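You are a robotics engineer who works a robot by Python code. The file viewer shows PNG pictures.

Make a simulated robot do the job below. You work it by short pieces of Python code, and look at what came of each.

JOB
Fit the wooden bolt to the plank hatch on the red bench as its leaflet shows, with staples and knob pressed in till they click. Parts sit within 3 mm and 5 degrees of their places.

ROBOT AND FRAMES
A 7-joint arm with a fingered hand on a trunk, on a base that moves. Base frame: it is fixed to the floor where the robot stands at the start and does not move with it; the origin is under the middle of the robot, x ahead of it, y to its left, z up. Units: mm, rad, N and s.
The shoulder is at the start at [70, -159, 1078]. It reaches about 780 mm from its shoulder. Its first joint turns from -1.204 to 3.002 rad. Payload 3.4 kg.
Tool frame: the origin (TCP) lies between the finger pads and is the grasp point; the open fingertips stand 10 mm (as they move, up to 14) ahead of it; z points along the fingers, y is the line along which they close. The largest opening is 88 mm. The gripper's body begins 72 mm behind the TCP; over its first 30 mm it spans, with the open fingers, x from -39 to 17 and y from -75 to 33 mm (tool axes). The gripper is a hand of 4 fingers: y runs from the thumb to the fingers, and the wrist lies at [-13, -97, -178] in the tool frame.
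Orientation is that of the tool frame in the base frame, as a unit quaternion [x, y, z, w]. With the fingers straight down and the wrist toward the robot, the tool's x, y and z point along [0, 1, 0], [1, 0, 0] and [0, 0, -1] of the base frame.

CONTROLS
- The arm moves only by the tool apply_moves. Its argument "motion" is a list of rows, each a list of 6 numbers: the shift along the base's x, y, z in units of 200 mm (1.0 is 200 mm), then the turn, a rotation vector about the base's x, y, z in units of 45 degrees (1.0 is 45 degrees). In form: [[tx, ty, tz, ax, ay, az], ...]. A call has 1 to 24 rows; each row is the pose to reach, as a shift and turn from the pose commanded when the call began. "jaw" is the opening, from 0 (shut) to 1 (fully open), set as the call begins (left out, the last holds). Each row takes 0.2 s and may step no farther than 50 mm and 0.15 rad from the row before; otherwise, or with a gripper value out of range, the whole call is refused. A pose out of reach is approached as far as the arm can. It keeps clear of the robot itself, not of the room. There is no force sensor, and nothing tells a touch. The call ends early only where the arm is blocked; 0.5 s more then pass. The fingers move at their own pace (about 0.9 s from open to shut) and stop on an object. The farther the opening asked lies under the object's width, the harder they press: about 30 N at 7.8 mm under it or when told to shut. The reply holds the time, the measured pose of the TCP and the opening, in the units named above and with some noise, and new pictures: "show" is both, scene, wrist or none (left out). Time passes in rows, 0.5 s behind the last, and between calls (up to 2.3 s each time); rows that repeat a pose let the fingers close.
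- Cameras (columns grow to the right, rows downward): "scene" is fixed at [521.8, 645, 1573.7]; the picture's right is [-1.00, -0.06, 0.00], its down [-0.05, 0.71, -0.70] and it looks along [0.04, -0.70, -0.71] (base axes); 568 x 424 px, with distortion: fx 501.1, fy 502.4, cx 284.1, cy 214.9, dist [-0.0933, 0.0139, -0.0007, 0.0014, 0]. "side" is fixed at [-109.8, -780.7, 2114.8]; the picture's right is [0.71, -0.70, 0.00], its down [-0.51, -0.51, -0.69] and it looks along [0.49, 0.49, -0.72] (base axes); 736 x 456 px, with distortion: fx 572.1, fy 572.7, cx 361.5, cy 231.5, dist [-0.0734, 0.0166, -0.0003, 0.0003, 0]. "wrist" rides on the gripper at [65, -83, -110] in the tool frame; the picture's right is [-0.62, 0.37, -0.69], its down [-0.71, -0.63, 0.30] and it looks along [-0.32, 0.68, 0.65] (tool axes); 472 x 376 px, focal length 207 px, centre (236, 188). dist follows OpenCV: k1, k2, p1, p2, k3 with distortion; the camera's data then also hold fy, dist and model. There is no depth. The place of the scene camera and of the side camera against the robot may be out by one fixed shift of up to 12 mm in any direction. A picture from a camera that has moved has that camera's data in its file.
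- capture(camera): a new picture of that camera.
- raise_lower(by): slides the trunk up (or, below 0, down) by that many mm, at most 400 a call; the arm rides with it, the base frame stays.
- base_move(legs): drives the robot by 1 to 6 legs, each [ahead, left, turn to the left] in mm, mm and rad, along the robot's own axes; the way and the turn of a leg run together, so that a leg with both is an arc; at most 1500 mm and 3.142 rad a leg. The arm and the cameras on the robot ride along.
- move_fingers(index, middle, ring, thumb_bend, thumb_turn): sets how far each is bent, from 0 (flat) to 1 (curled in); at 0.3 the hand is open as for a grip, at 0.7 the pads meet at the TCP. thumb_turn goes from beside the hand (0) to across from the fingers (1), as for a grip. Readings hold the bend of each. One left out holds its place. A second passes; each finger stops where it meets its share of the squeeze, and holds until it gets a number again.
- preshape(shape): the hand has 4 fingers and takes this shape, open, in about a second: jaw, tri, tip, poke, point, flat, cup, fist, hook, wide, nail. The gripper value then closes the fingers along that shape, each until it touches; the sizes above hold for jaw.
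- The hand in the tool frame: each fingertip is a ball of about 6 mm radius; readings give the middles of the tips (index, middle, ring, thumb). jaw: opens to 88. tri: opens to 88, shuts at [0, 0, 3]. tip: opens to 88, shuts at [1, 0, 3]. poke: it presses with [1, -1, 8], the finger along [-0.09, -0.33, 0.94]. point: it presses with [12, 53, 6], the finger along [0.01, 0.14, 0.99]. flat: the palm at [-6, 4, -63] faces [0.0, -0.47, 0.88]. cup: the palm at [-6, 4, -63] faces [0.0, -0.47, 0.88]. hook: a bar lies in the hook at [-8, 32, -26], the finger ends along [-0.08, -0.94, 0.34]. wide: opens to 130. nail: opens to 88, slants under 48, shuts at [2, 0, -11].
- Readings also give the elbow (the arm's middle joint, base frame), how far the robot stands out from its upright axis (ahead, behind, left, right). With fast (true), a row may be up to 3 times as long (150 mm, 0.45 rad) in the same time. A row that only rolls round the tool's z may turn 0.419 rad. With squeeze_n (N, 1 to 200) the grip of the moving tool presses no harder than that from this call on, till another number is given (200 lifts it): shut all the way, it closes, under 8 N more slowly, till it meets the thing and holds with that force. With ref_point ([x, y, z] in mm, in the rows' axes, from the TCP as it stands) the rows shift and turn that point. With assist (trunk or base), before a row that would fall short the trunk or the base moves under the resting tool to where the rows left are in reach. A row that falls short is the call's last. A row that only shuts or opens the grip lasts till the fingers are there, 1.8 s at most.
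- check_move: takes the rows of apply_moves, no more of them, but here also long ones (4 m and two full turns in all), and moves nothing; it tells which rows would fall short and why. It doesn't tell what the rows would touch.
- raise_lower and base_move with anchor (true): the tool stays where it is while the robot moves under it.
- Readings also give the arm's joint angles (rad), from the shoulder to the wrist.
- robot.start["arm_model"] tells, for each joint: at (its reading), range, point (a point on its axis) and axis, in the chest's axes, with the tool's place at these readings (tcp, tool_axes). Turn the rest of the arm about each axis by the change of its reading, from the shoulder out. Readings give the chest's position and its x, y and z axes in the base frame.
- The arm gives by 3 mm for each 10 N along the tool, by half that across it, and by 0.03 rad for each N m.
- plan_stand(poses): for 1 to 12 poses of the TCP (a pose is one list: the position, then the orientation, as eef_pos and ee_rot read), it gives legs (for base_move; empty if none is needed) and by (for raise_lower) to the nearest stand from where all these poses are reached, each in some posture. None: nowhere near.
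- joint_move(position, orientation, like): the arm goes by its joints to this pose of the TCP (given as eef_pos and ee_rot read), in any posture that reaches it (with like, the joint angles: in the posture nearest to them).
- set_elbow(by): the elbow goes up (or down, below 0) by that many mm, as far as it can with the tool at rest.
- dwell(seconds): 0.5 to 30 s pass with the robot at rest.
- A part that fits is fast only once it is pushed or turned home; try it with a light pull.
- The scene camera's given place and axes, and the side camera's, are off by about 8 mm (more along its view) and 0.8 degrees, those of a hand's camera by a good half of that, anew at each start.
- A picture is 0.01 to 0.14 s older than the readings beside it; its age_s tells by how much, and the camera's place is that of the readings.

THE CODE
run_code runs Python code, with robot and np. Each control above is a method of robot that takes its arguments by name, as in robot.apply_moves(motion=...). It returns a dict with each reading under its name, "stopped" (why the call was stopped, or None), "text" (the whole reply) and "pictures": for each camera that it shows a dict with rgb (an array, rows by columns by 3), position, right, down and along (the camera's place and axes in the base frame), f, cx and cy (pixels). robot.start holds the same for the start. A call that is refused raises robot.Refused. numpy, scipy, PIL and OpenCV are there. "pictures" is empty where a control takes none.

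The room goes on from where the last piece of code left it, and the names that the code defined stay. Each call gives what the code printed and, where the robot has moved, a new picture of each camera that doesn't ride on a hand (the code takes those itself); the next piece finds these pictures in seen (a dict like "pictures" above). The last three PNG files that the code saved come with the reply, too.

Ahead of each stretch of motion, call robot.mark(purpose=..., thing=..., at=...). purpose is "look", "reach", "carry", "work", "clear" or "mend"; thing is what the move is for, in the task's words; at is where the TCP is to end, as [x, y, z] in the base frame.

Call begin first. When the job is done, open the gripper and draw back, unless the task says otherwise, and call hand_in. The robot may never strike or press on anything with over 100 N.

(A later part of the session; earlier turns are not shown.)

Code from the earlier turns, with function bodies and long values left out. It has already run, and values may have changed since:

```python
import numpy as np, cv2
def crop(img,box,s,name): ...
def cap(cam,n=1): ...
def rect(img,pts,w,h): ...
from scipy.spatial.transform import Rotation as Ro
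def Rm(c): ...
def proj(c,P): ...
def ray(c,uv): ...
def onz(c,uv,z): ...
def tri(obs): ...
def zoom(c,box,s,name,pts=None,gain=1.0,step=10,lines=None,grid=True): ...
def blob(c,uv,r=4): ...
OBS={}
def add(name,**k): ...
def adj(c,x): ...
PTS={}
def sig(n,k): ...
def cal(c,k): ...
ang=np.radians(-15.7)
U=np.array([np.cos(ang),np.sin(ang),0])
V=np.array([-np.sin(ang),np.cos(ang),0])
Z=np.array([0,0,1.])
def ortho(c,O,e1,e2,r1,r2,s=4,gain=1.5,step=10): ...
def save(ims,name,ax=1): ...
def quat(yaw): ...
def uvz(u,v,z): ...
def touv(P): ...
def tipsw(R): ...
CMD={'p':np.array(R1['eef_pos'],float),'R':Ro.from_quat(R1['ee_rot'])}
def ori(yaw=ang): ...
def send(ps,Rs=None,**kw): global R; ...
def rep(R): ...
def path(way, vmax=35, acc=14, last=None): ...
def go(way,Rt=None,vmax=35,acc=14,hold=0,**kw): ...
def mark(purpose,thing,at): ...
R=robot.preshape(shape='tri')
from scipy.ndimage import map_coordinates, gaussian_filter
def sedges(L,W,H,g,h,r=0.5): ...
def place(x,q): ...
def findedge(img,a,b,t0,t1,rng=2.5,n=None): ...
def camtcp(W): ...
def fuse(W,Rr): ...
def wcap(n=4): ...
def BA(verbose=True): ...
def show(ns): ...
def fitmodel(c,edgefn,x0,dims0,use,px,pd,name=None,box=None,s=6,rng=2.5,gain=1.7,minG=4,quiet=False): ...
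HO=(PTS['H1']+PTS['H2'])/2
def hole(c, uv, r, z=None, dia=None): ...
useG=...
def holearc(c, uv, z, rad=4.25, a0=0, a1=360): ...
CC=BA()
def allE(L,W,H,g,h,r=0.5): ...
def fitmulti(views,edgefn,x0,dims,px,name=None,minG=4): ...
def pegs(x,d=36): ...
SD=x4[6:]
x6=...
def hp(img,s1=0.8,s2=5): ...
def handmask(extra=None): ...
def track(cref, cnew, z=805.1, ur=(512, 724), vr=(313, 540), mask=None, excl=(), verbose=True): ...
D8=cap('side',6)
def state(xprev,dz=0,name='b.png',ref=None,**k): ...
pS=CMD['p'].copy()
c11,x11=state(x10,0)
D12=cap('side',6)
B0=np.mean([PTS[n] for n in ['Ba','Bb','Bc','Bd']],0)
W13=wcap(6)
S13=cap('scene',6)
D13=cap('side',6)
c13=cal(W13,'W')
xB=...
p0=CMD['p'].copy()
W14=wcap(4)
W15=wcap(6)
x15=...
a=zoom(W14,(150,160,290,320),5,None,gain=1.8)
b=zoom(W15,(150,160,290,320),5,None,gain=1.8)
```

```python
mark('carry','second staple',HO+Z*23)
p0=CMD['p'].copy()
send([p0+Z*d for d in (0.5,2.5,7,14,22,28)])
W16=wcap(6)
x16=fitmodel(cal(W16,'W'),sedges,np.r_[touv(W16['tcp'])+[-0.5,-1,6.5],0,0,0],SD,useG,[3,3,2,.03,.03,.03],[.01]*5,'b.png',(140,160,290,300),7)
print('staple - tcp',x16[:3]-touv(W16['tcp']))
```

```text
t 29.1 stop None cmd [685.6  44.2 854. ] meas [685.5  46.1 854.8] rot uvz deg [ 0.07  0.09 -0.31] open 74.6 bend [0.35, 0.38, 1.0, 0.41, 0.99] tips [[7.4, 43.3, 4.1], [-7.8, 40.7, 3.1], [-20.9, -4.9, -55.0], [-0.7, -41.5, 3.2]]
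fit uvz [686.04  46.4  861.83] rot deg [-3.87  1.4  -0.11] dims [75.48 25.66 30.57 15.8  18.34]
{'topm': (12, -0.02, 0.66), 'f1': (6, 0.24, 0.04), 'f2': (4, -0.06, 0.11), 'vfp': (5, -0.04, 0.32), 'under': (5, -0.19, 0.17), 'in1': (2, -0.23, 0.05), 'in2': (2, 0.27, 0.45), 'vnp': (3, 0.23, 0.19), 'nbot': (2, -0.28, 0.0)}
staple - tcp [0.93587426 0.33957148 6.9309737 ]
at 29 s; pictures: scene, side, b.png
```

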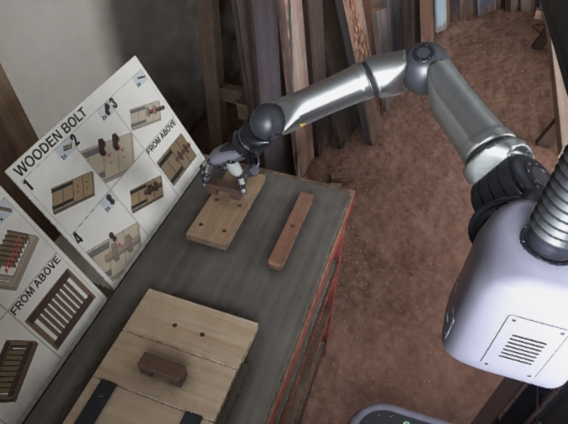

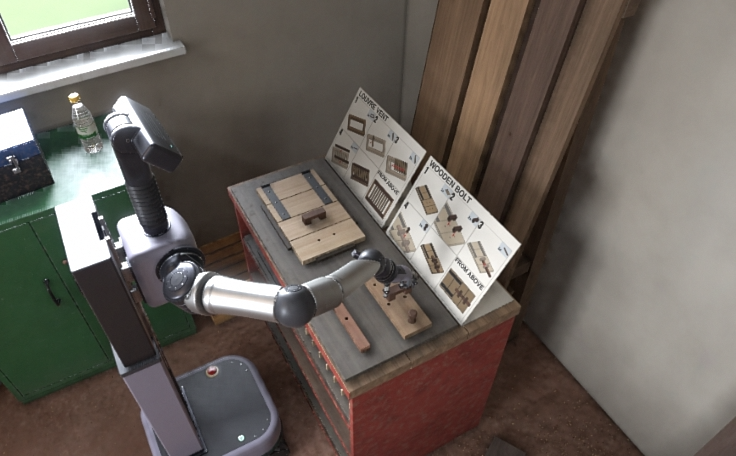

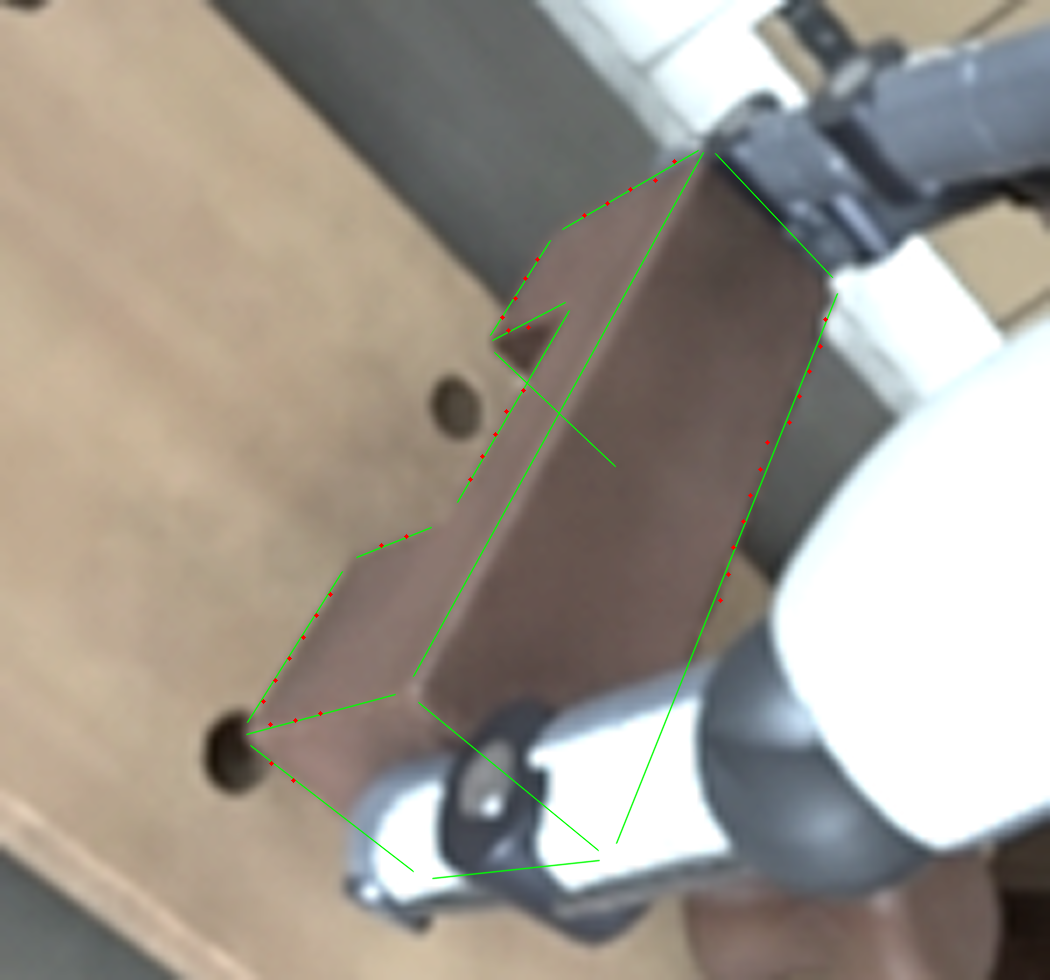

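```python
Rb=Ro.from_rotvec(np.radians(2.8)*U+np.radians(-1.5)*V)*CMD['R']
go([uvz(672,110,885),uvz(619.3,362.3,885),uvz(619.3,362.3,848)],Rt=Rb,vmax=40,acc=12)
W17=wcap(6); R17=R; S17=cap('scene',6); D17=cap('side',6)
zoom(W17,(60,100,340,376),4,'a.png',gain=1.5,pts=proj(cal(W17,'W'),[PTS[n] for n in ['H1','H2','C1','C2','G1','G2']]))
x17=fitmodel(cal(W17,'W'),sedges,np.r_[touv(W17['tcp'])+[0.7,0,7],-0.015,0,0],SD,useG,[3,3,2,.03,.03,.03],[.01]*5,'b.png',(140,160,290,300),7)
print('staple - tcp',x17[:3]-touv(W17['tcp']), pegs(x17))
```

```text
t 32.2 stop None cmd [619.3 362.3 848. ] meas [618.9 362.9 849.1] rot uvz deg [ 2.51 -1.62 -0.24] open 73.4 bend [0.35, 0.38, 1.0, 0.42, 0.98] tips [[7.4, 43.3, 4.1], [-7.3, 41.1, 3.1], [-20.8, -3.9, -56.2], [1.4, -40.8, 3.3]]
fit uvz [618.98 363.37 856.01] rot deg [-1.1  -0.78 -0.21] dims [75.48 25.66 30.57 15.8  18.34]
{'topm': (12, 0.01, 0.12), 'f1': (6, -0.08, 0.08), 'f2': (4, 0.07, 0.08), 'vfp': (5, 0.16, 0.6), 'under': (4, -0.11, 0.12), 'in1': (2, -0.59, 0.0), 'in2': (2, 0.35, 0.15), 'vnp': (5, -0.2, 0.13), 'nbot': (1, 0.68, 0.0)}
staple - tcp [0.14267969 0.6653559  7.2136597 ] [[646.46344209 362.57969528 820.39271149]
 [592.46881672 362.76936993 819.65483992]]
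at 32 s; pictures: scene, side, a.png, b.png
```

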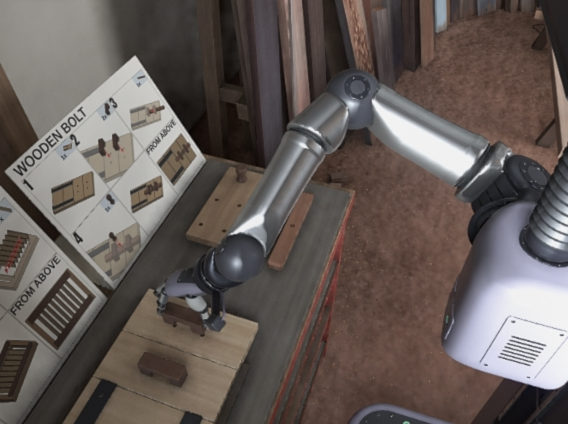

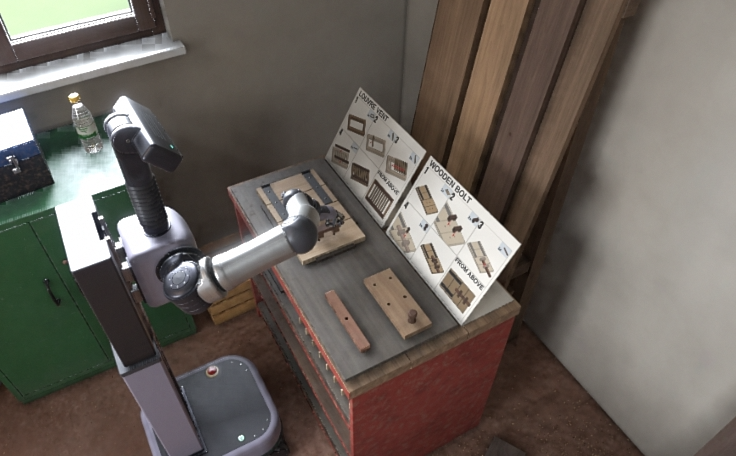

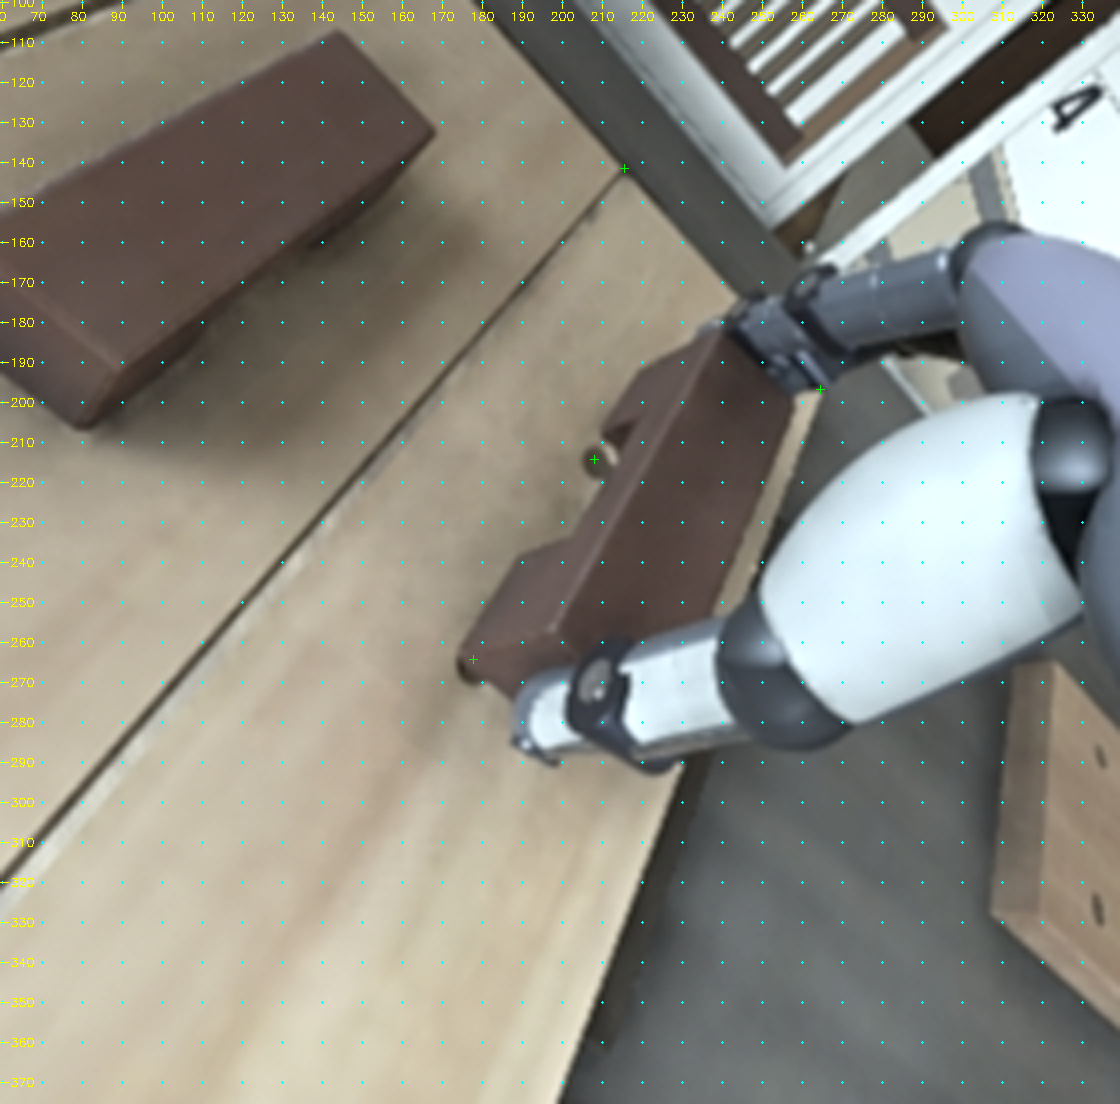

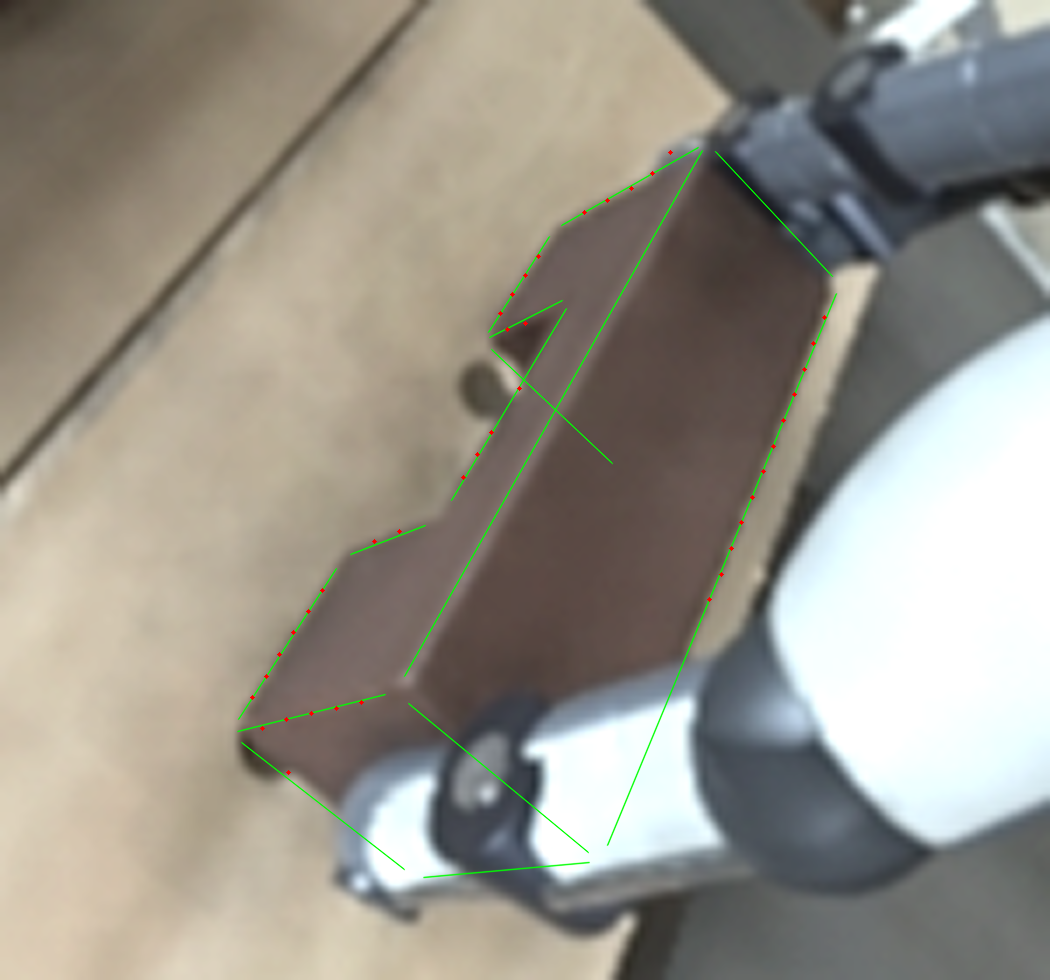

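```python
EX=[(560,700,415,500)]
c17=track(CC['W6'],cal(W17,'W'),excl=EX)
for c in (cal(W17,'W'),c17):
    holearc(c,(209,214.7),805.1,4.08,70,290); holearc(c,(179,265.7),805.1,4.08,70,180)
    print('G1',touv(onz(c,(215,142.5),805.1)))
print(touv(PTS['H1']),touv(PTS['H2']),touv(PTS['G1']))
x17=fitmodel(c17,sedges,x17[:6],SD,{**useG,'vfp':(.3,1)},[3,3,2,.03,.03,.03],[.01]*5,quiet=True); print(pegs(x17))
xI=fitmodel(c17,sedges,[619,453.9,835.5,0,0,0],SD,{'far':(0,1),'topm':(0,1),'topp':(0,1),'near':(0,1),'nbot':(0,1),'vnm':(0,1)},[3,3,2,.003,.003,.03],[.01]*5,'a.png',(30,95,180,215),7)
useS={'f2':(0,1),'vfp':(0.2,1),'under':(0,.8),'f1':(0,1),'in1':(0,1),'topp':(0.1,1)}
useD={'m1':(0.35,1),'m2':(0.,1),'mund':(0.1,.9),'mi1':(0,1),'vfm':(.3,1)}
x17m=fitmulti([(c17,{**useG,'vfp':(.3,1)},(170,170,270,290),.5),(cal(S17,'S'),useS,(150,295,210,345),.3),(cal(D17,'D'),useD,(310,212,344,245),.3)],allE,x17[:6],SD,[3,3,3,.03,.03,.03],'b.png')
print(pegs(x17m))
```

```text
track shift uvz [2.99 1.11 0.85] rot [0.27 0.46 0.14] n 13115 rms 0.0283
  arc uv [645.84 363.3 ] rms 0.12 30
  arc uv [591.88 363.25] rms 0.04 15
G1 [[727.69318287 404.28571124 805.1       ]]
  arc uv [647.22 364.9 ] rms 0.14 30
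  arc uv [593.54 364.6 ] rms 0.03 15
G1 [[727.94652984 406.02409056 805.1       ]]
[646.115023   364.19857738 805.18170585] [591.99632378 364.11553862 805.27930968] [729.44769848 404.45861118 805.12823584]
fit uvz [619.98 365.5  857.02] rot deg [-1.57  0.69 -0.58] dims [75.48 25.66 30.57 15.8  18.34]
[[646.53287176 364.23793555 820.71648746]
 [592.53959215 364.79442229 821.36152948]]
fit uvz [620.55 454.28 834.83] rot deg [-0.03 -0.1   0.02] dims [75.48 25.66 30.57 15.8  18.34]
{'far': (7, 0.07, 0.05), 'topm': (21, -0.07, 0.11), 'topp': (26, 0.04, 0.25), 'near': (11, -0.08, 0.07), 'nbot': (9, 0.06, 0.05), 'vnm': (3, -0.18, 0.17)}
multi uvz [622.15 362.81 854.47] rot deg [ 2.56  1.   -0.49]
{(0, 'topm'): (12, -0.26), (0, 'f1'): (6, 0.06), (0, 'f2'): (3, 0.26), (0, 'vfp'): (4, 0.54), (0, 'under'): (3, -0.83), (0, 'in1'): (3, -0.66), (0, 'in2'): (2, 0.04), (0, 'vnp'): (4, -0.02), (0, 'nbot'): (2, -0.02), (1, 'f2'): (2, 0.84), (1, 'vfp'): (2, -0.54), (1, 'under'): (3, -0.08), (1, 'f1'): (2, 0.24), (1, 'in1'): (2, 0.53), (1, 'topp'): (8, 0.75), (2, 'm1'): (2, 0.07), (2, 'm2'): (2, 0.24), (2, 'mund'): (2, 0.04), (2, 'mi1'): (2, -0.16), (2, 'vfm'): (2, -0.13)}
[[648.52012073 364.20193905 818.03840101]
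 [594.5302877  364.64035999 818.99009266]]
at 32 s; pictures: a.png, b.png
```

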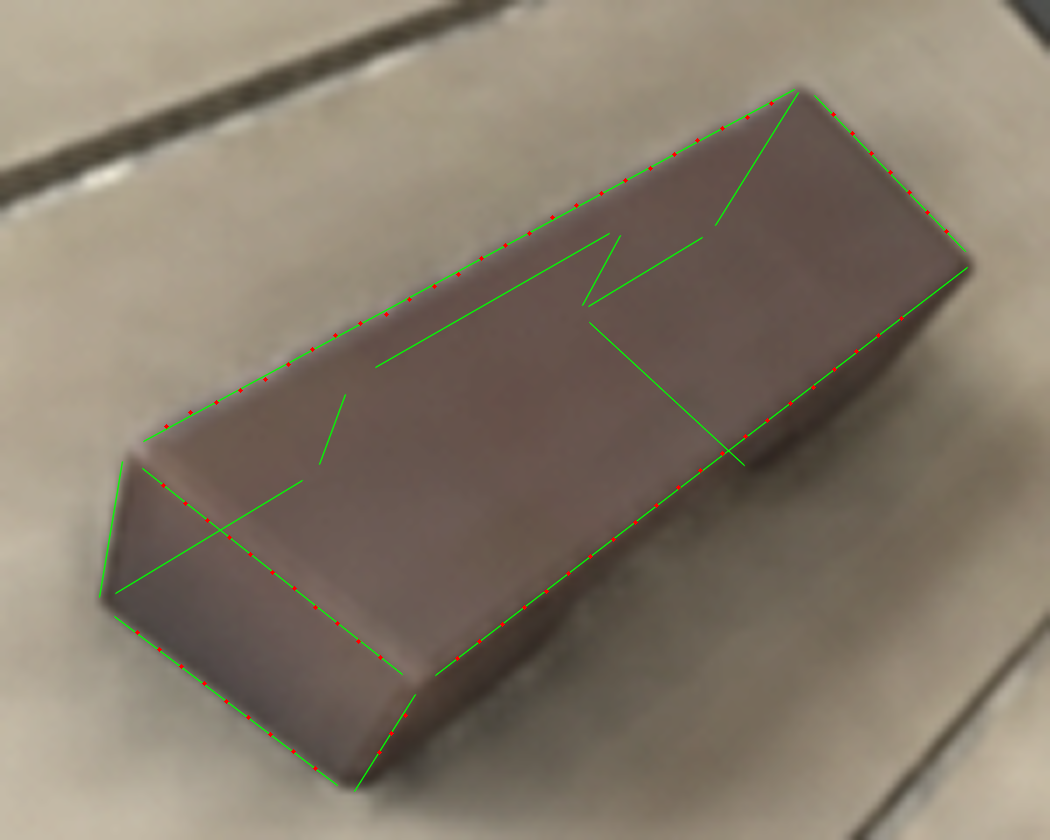

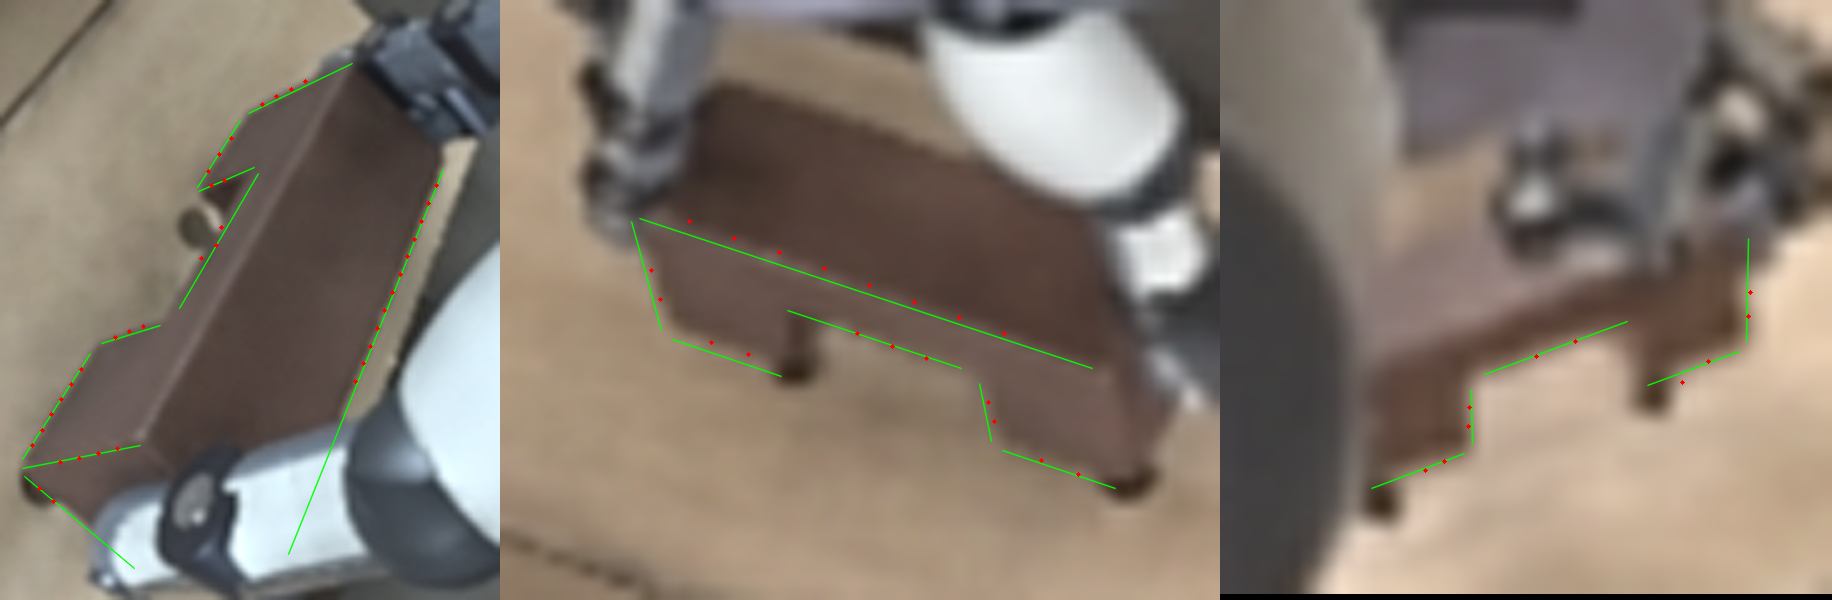

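```python
def shift(c,d): c=dict(c); c['position']=c['position']+uvz(*d); return c
c17=shift(cal(W17,'W'),(0.2,0.88,0))
xI=fitmodel(c17,sedges,[619,453.9,835.5,0,0,0],SD,{'far':(0,1),'topm':(0,1),'topp':(0,1),'near':(0,1),'nbot':(0,1),'vnm':(0,1)},[3,3,2,.003,.003,.03],[.01]*5,quiet=True)
def ridge(c,x,dims,keys):
    g=c['rgb'].astype(float).mean(2); E=sedges(*dims); out={}
    for k,(t0,t1) in keys.items():
        a,b=proj(c,place(x,E[k])); d=(b-a)/np.linalg.norm(b-a); n=np.array([-d[1],d[0]]); s=np.arange(-4,4.01,.1); r=[]
        for ta,tb in ((t0,(t0+t1)/2),((t0+t1)/2,t1)):
            pr=np.mean([map_coordinates(g,(a+(b-a)*t+s[:,None]*n)[:,::-1].T,order=3,prefilter=False) for t in np.linspace(ta,tb,25)],0)
            h=2*pr[15:-15]-pr[:-30]-pr[30:]; r.append(round(float(s[15+np.argmax(h)]),2))
        out[k]=r
    return out
for nm,c,x in [('seated1',c11,x11),('tray',cal(W15,'W'),x15),('hover1',CC['W6'],x6)]: print(nm,ridge(c,x,SD,{'topp':(0,.9)}))
for u_ in (useG,{**useG,'vfp':(.3,1)},{**useG,'vfp':(.3,1),'topm':(.4,.95),'far':(0,.12)}):
    x=fitmodel(c17,sedges,[619.2,364.2,856,-0.015,0,0],SD,u_,[3,3,2,.03,.015,.03],[.01]*5,quiet=True); print(pegs(x).round(2).tolist(),ridge(c17,x,SD,{'topp':(0,.9)}))
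useS={'f2':(0,1),'vfp':(0.2,1),'under':(0,.8),'f1':(0,.5),'in1':(0,1),'topm':(0.55,.95)}
useD={'m1':(0.35,1),'m2':(0.4,1),'mund':(0.1,.9),'mi1':(0,1),'vfm':(.3,1)}
x17m=fitmulti([(c17,{**useG,'vfp':(.3,1)},(170,170,270,290),.5),(cal(S17,'S'),useS,(150,295,210,345),.3),(cal(D17,'D'),useD,(310,212,344,245),.3)],allE,x[:6],SD,[3,3,3,.03,.03,.03],'b.png')
print(pegs(x17m))
```

```text
fit uvz [618.97 453.71 834.86] rot deg [-0.03 -0.35  0.  ] dims [75.48 25.66 30.57 15.8  18.34]
seated1 {'topp': [0.5, 0.2]}
tray {'topp': [0.4, 0.0]}
hover1 {'topp': [0.6, 0.1]}
fit uvz [619.12 364.32 856.18] rot deg [-1.11 -0.48 -0.29] dims [75.48 25.66 30.57 15.8  18.34]
[[646.42, 363.49, 820.41], [592.42, 363.76, 819.96]] {'topp': [0.4, 0.3]}
fit uvz [619.22 364.16 855.97] rot deg [-0.91 -0.43 -0.32] dims [75.48 25.66 30.57 15.8  18.34]
[[646.48, 363.44, 820.18], [592.49, 363.74, 819.77]] {'topp': [0.3, 0.2]}
fit uvz [619.23 364.06 855.87] rot deg [-0.7  -0.36 -0.37] dims [75.48 25.66 30.57 15.8  18.34]
[[646.46, 363.44, 820.05], [592.46, 363.79, 819.7]] {'topp': [0.2, 0.1]}
multi uvz [619.97 363.17 854.55] rot deg [ 0.01 -1.66 -0.11]
{(0, 'topm'): (12, 0.07), (0, 'f1'): (6, 0.03), (0, 'f2'): (4, -0.09), (0, 'vfp'): (3, 0.08), (0, 'under'): (4, -0.49), (0, 'in1'): (2, -0.5), (0, 'in2'): (2, 0.31), (0, 'vnp'): (5, -0.37), (0, 'nbot'): (2, -0.24), (1, 'f2'): (2, 0.15), (1, 'vfp'): (2, 0.18), (1, 'under'): (3, -0.04), (1, 'f1'): (2, -0.66), (1, 'in1'): (2, -0.29), (1, 'topm'): (3, 0.6), (2, 'm1'): (2, -0.27), (2, 'm2'): (2, 0.15), (2, 'mund'): (2, 0.14), (2, 'mi1'): (2, 0.13), (2, 'vfm'): (2, -0.49)}
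[[647.99531902 363.12664061 819.34347613]
 [594.01798169 363.22984563 817.78257764]]
at 32 s; pictures: b.png
```

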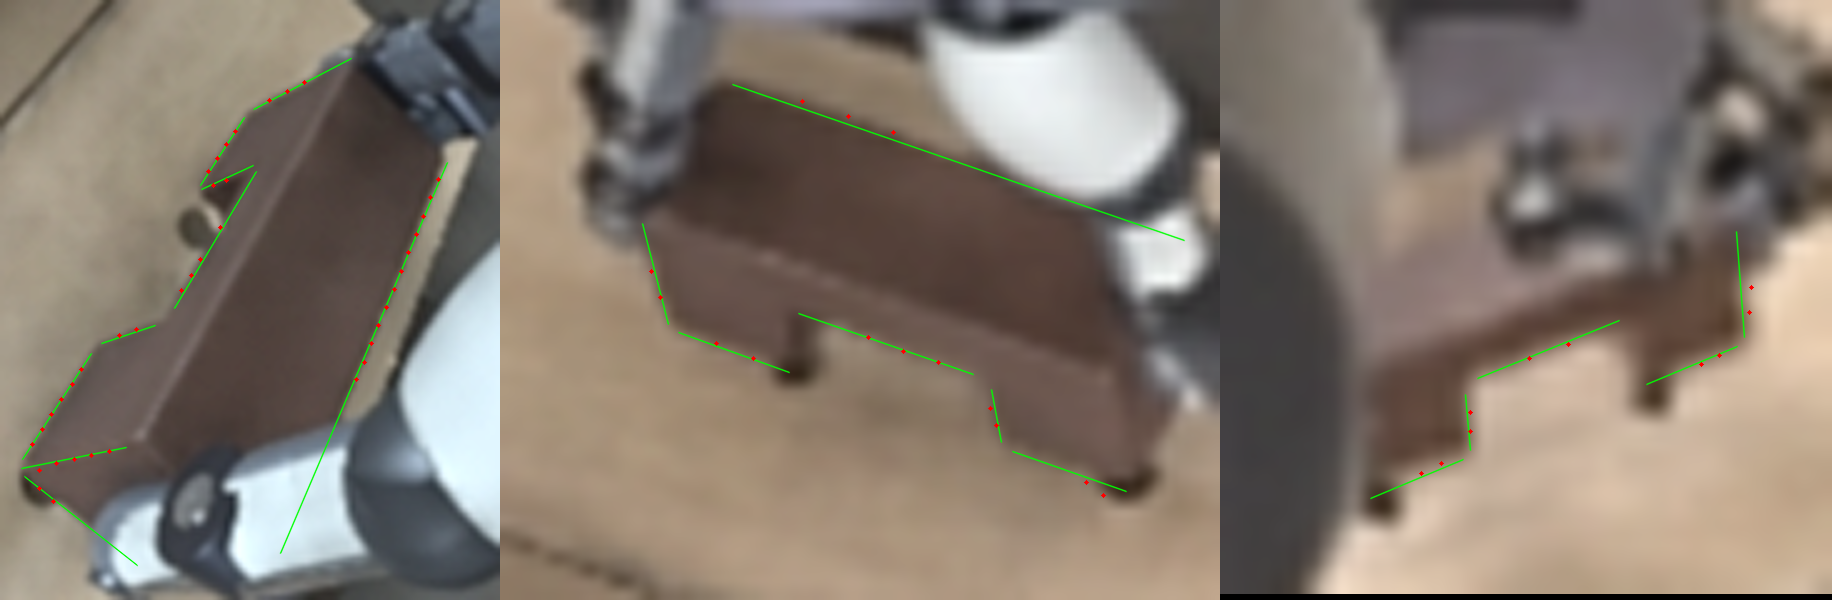

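```python
p0=CMD['p'].copy(); Rb2=Ro.from_euler('z',0.004)*CMD['R']
send([p0+uvz(-0.8,0.6,-2.5),p0+uvz(-1.1,0.95,-5),p0+uvz(-1.1,0.95,-7)],[Rb2]*3)
M2=handmask(); EX2=[(570,700,405,500)]
def state2(xprev,d,name='b.png'):
    W=wcap(6); c=track(c17,cal(W,'W'),excl=EX2)
    x=fitmodel(c,sedges,xprev[:6]+np.r_[d,0,0,0],SD,useG,[3,3,3,.03,.015,.03],[.01]*5,name,(160,160,290,300),7,quiet=True)
    print('pegs',pegs(x).round(2).tolist(),'cam',touv(c['position']).round(2))
    print(' inner staple as seen:',end=' '); fitmodel(c,sedges,[619,453.7,834.9,0,0,0],SD,{'far':(0,1),'topm':(0,1),'topp':(0,1),'near':(0,1),'nbot':(0,1)},[3,3,2,.003,.003,.03],[.01]*5,quiet=True)
    return c,x
c18,x18=state2(np.r_[619.12,364.32,856.18,np.radians([-1,-.45,-.1])],(-1.1,.95,-7))
```

```text
t 33.2 stop None cmd [618.2 363.3 841. ] meas [617.  363.4 843.6] rot uvz deg [ 2.51 -1.62 -0.24] open 74.3 bend [0.35, 0.38, 1.0, 0.42, 0.99] tips [[7.4, 43.3, 4.1], [-7.3, 41.1, 3.1], [-20.8, -3.9, -56.2], [-0.2, -40.8, 3.4]]
track shift uvz [ 0.86  0.73 -0.93] rot [-0.    0.05 -0.03] n 26011 rms 0.0123
fit uvz [617.96 364.87 849.7 ] rot deg [-1.62 -0.66  0.69] dims [75.48 25.66 30.57 15.8  18.34]
pegs [[645.37, 364.19, 814.02], [591.38, 363.53, 813.41]] cam [531.06 426.31 954.38]
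 inner staple as seen: fit uvz [619.19 453.77 834.62] rot deg [-0.04 -0.36 -0.15] dims [75.48 25.66 30.57 15.8  18.34]
at 33 s; pictures: scene, side, b.png
```

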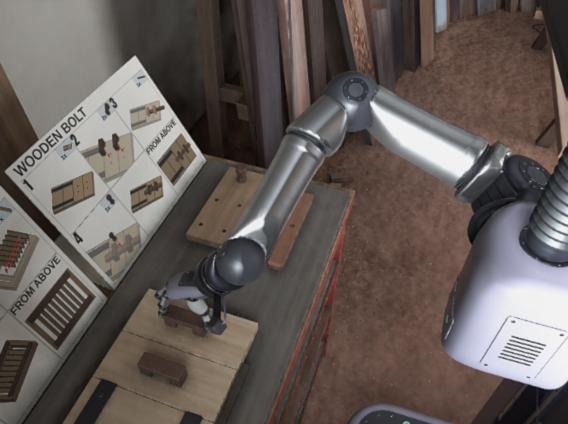

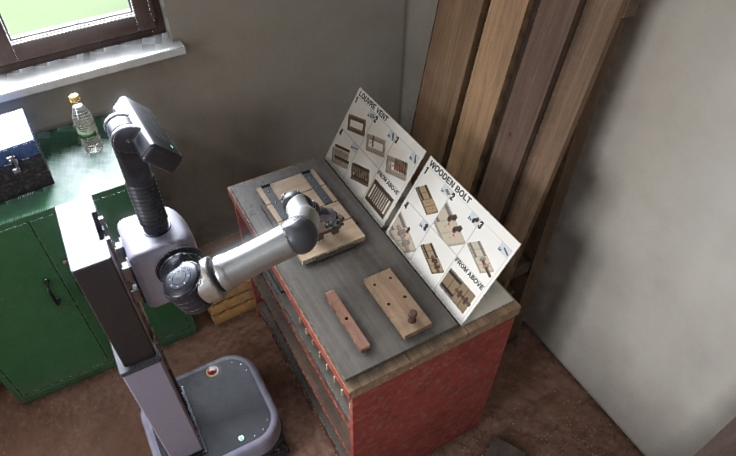

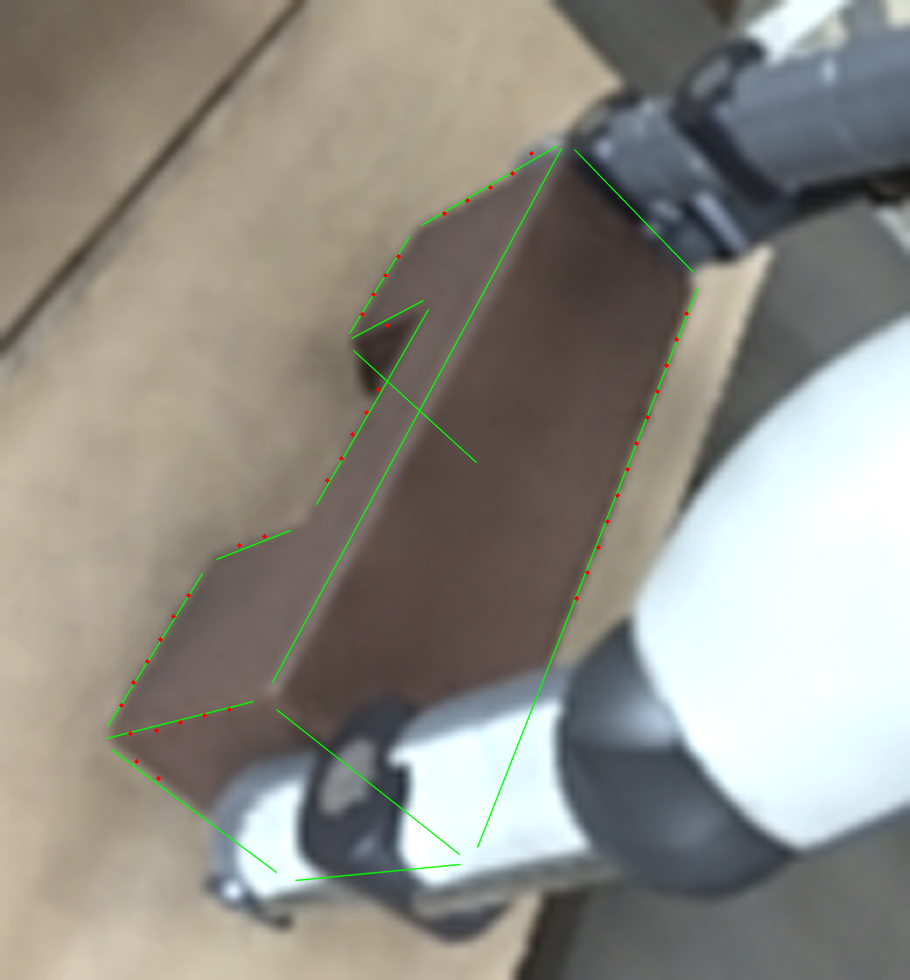

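```python
p0=CMD['p'].copy(); Rb3=Ro.from_euler('z',-0.005)*CMD['R']
send([p0+uvz(0.1,0.6,-d) for d in (1.5,3.5,5.5,8,10.5,12.5)],[Rb3]*6)
c19,x19=state2(x18,(0.1,.6,-11))
```

```text
t 34.6 stop None cmd [618.3 363.9 828.5] meas [617.1 364.3 830.1] rot uvz deg [ 2.51 -1.62 -0.24] open 73.3 bend [0.35, 0.38, 1.0, 0.43, 0.98] tips [[7.4, 43.3, 4.1], [-7.3, 41.1, 3.1], [-20.8, -3.9, -56.2], [-0.2, -40.6, 3.0]]
track shift uvz [0.26 0.02 0.92] rot [ 0.13  0.17 -0.08] n 24537 rms 0.0139
fit uvz [618.25 365.22 837.78] rot deg [-0.74 -0.49 -0.16] dims [75.48 25.66 30.57 15.8  18.34]
pegs [[645.55, 364.68, 802.01], [591.55, 364.83, 801.55]] cam [531.45 426.5  942.77]
 inner staple as seen: fit uvz [619.12 453.68 834.69] rot deg [-0.03 -0.38 -0.13] dims [75.48 25.66 30.57 15.8  18.34]
at 35 s; pictures: scene, side, b.png
```

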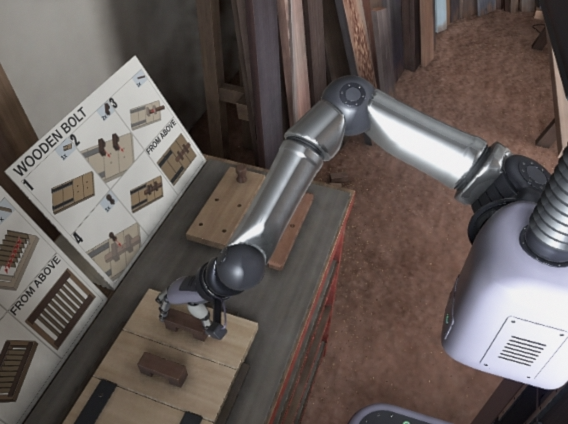

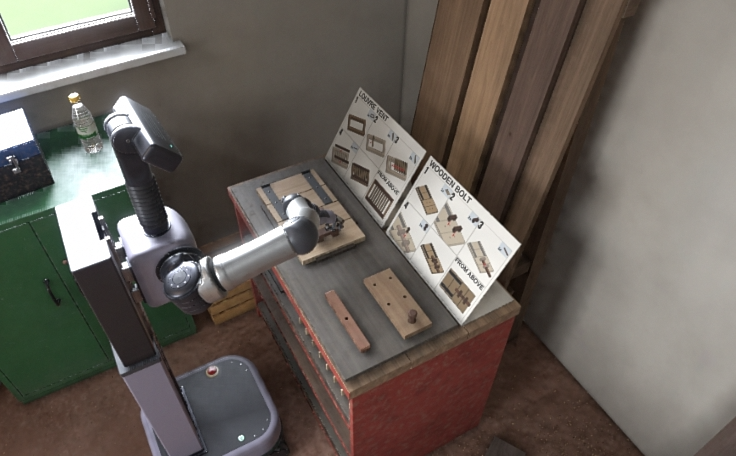

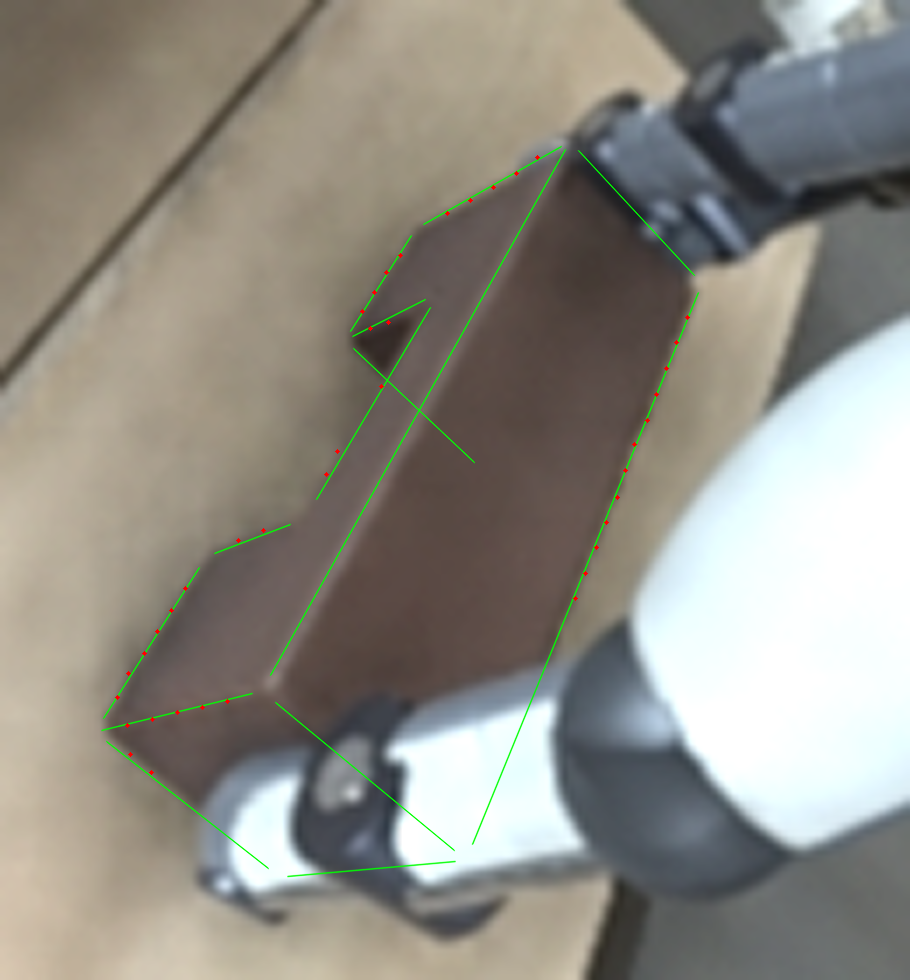

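```python
mark('work','second staple',HO+Z*23)
pS=CMD['p'].copy()
send([pS-Z*d for d in (2.5,5.5,8.5,11.5,13.5)])
c20,x20=state2(x19,(0,0,-1.3))
```

```text
t 35.8 stop None cmd [618.3 363.9 815. ] meas [617.9 364.6 828.1] rot uvz deg [ 2.9  -2.05 -0.4 ] open 72.7 bend [0.35, 0.38, 1.0, 0.44, 0.98] tips [[5.9, 43.2, 3.8], [-8.0, 40.8, 2.7], [-20.8, -3.9, -56.2], [-0.1, -41.0, 1.2]]
track shift uvz [-0.05  0.35  0.08] rot [ 0.08  0.14 -0.04] n 24374 rms 0.0138
fit uvz [618.04 365.07 836.7 ] rot deg [-1.09 -0.55 -0.43] dims [75.48 25.66 30.57 15.8  18.34]
pegs [[645.39, 364.18, 800.97], [591.39, 364.57, 800.45]] cam [530.37 426.45 940.16]
 inner staple as seen: fit uvz [618.84 453.61 834.86] rot deg [-0.01 -0.39 -0.3 ] dims [75.48 25.66 30.57 15.8  18.34]
at 36 s; pictures: scene, side, b.png
```

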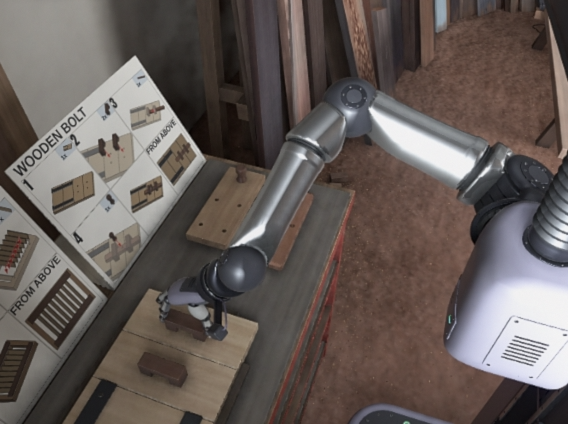

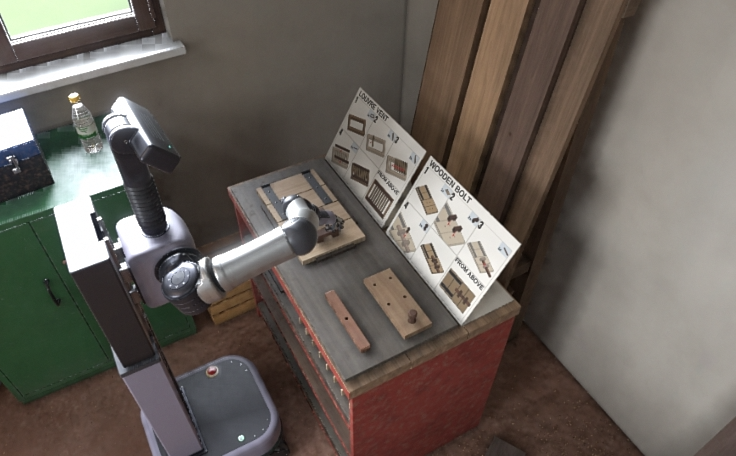

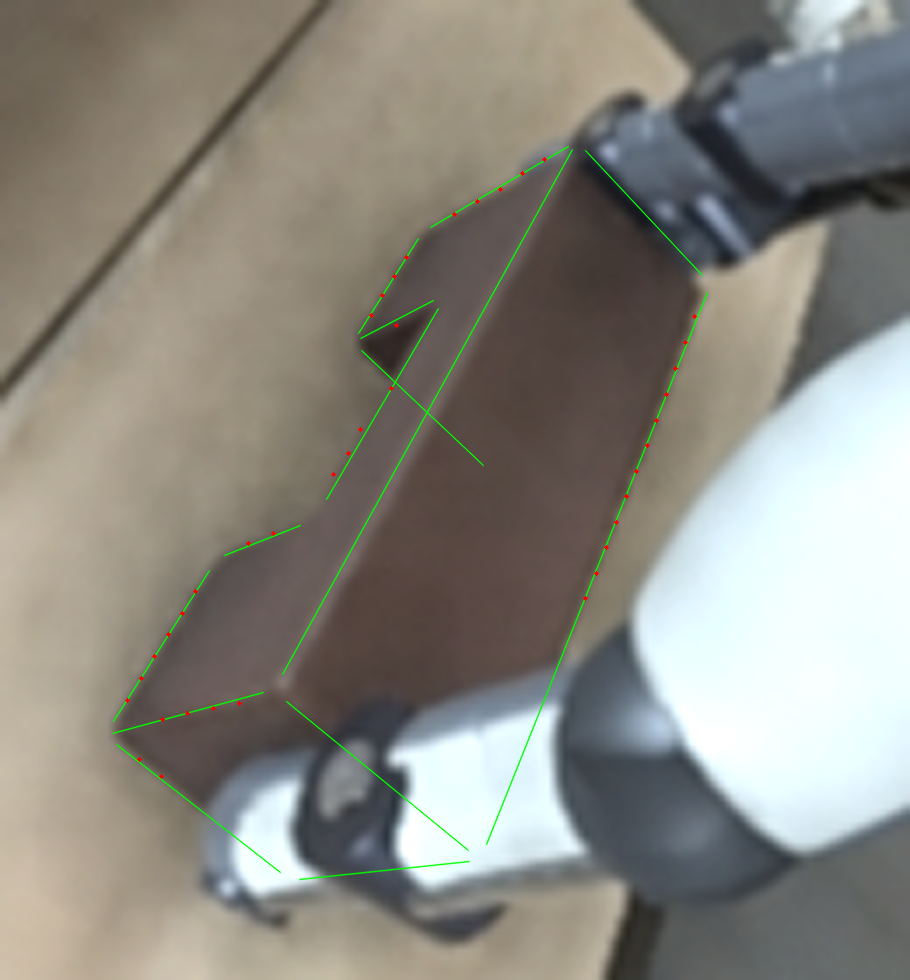

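```python
send([pS+Z*d for d in (-8,-3,0.5,3)])
c21,x21=state2(x20,(0,0,0))
```

```text
t 36.8 stop None cmd [618.3 363.9 831.5] meas [617.7 365.4 830.4] rot uvz deg [ 2.74 -1.5  -0.4 ] open 72.7 bend [0.36, 0.38, 1.0, 0.45, 0.98] tips [[5.9, 43.2, 3.8], [-8.0, 40.8, 2.7], [-20.8, -3.9, -56.2], [-0.1, -41.0, 1.2]]
track shift uvz [ 0.17 -0.42 -0.3 ] rot [ 0.02  0.07 -0.03] n 24390 rms 0.0135
fit uvz [618.14 365.11 836.76] rot deg [-1.04 -0.46 -0.41] dims [75.48 25.66 30.57 15.8  18.34]
pegs [[645.42, 364.27, 800.98], [591.43, 364.65, 800.55]] cam [531.42 426.63 941.97]
 inner staple as seen: fit uvz [619.09 453.68 834.63] rot deg [-0.04 -0.4  -0.14] dims [75.48 25.66 30.57 15.8  18.34]
at 37 s; pictures: scene, side, b.png
```

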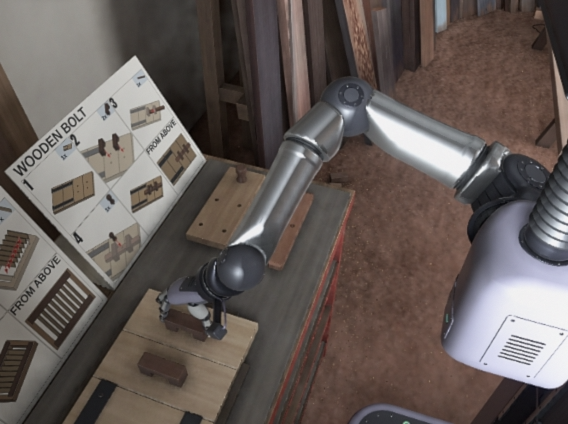

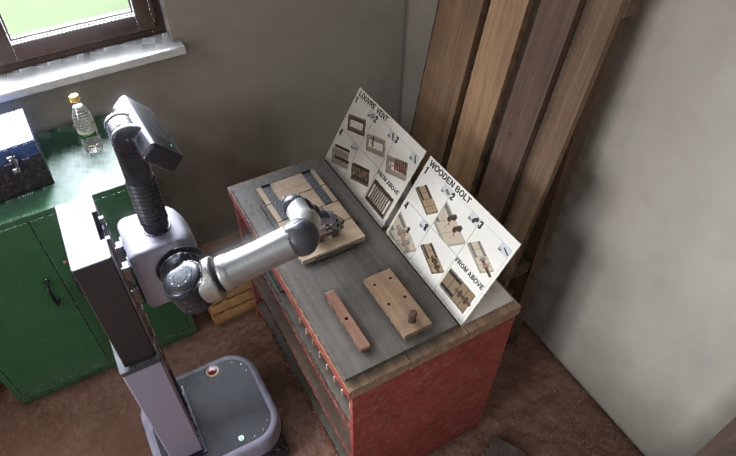

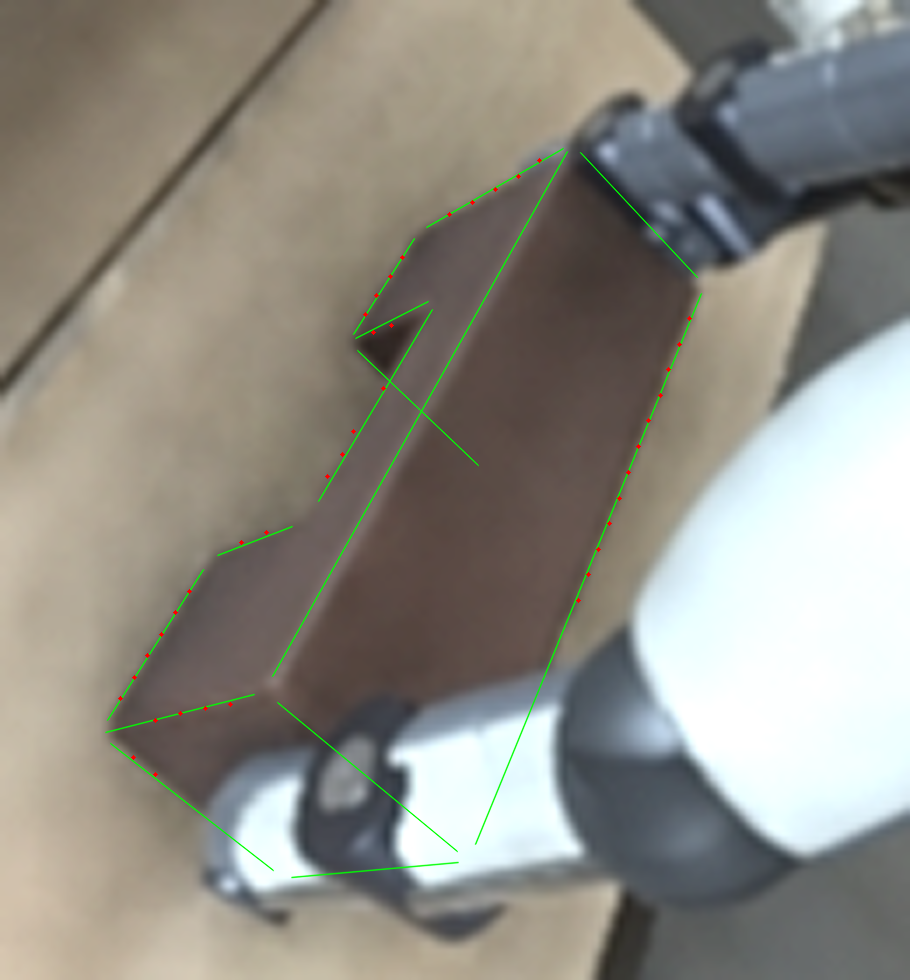

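```python
p0=CMD['p'].copy()
mark('clear','second staple',p0+Z*25)
R=robot.preshape(shape='jaw'); rep(R)
send([p0+Z*6,p0+Z*18,p0+Z*34])
gB=uvz(527.3,-19,801)
mark('reach','wooden bolt bar',gB)
go([uvz(612,345,885),uvz(528,-19.5,875),uvz(528,-19.5,828)],Rt=ori(ang-0.002),vmax=42,acc=14,jaw=0.62)
W22=wcap(6); R22=R; S22=cap('scene',6); D22=cap('side',6)
zoom(W22,(0,0,472,376),3,'a.png',gain=1.5,step=20,pts=proj(cal(W22,'W'),[PTS['BH']+uvz(a,b,0) for a,b in [(0,0),(15,-110),(-15,-110),(15,110),(-15,110)]]))
print(R['text'])
```

```text
t 37.7 stop None cmd [618.3 363.9 831.5] meas [616.8 367.6 834.7] rot uvz deg [ 2.76 -1.66 -0.4 ] open 81.6 bend [0.31, 0.3, 0.38, 0.34, 0.98] tips [[5.1, 48.2, 3.2], [-9.2, 49.3, 3.2], [-23.0, 42.5, 1.0], [-0.2, -47.9, 2.0]]
t 39.1 stop None cmd [618.3 363.9 865.5] meas [615.9 365.6 867.7] rot uvz deg [ 2.74 -1.5  -0.4 ] open 82.5 bend [0.3, 0.3, 0.3, 0.35, 0.97] tips [[4.8, 49.8, 2.6], [-9.2, 49.3, 3.2], [-23.4, 50.0, 0.2], [0.2, -51.1, 1.0]]
t 42.3 stop None cmd [528.  -19.5 828. ] meas [525.  -17.6 830.4] rot uvz deg [-0.02  0.16 -0.08] open 54.7 bend [0.45, 0.45, 0.45, 0.46, 0.99] tips [[5.2, 32.9, 4.2], [-8.7, 33.7, 4.1], [-23.1, 33.9, -0.3], [-0.9, -33.8, 2.8]]
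time_s: 42.3
eef_pos: [500.7, -159.0, 830.4]
ee_rot: [0.797, 0.603, -0.001, -0.001]
opening: 54.7
shape: jaw
bend: [0.45, 0.45, 0.45, 0.46, 0.99]
fingertips: [[5.2, 32.9, 4.2], [-8.7, 33.7, 4.1], [-23.1, 33.9, -0.3], [-0.9, -33.8, 2.8]]
joint angles: [2.405, 1.728, 0.564, 2.143, 1.014, 0.93, -2.519]
elbow: [116.2, -176.4, 1039.4]
joints allow a turn about the tool's z of: [5.76, -0.175]
trunk travel left (down, up): [-700.0, 140.0]
robot x, y, heading: [167.0, 261.5, -0.274]
stands out: [494.0, 232.0, 262.0, 506.0]
chest position: [165.4, 259.5, 1076.6]
chest axes: [[0.9634, -0.2682, 0.0], [0.2682, 0.9634, 0.0018], [-0.0005, -0.0017, 1.0]]
at 42 s; pictures: scene, side, a.png
```

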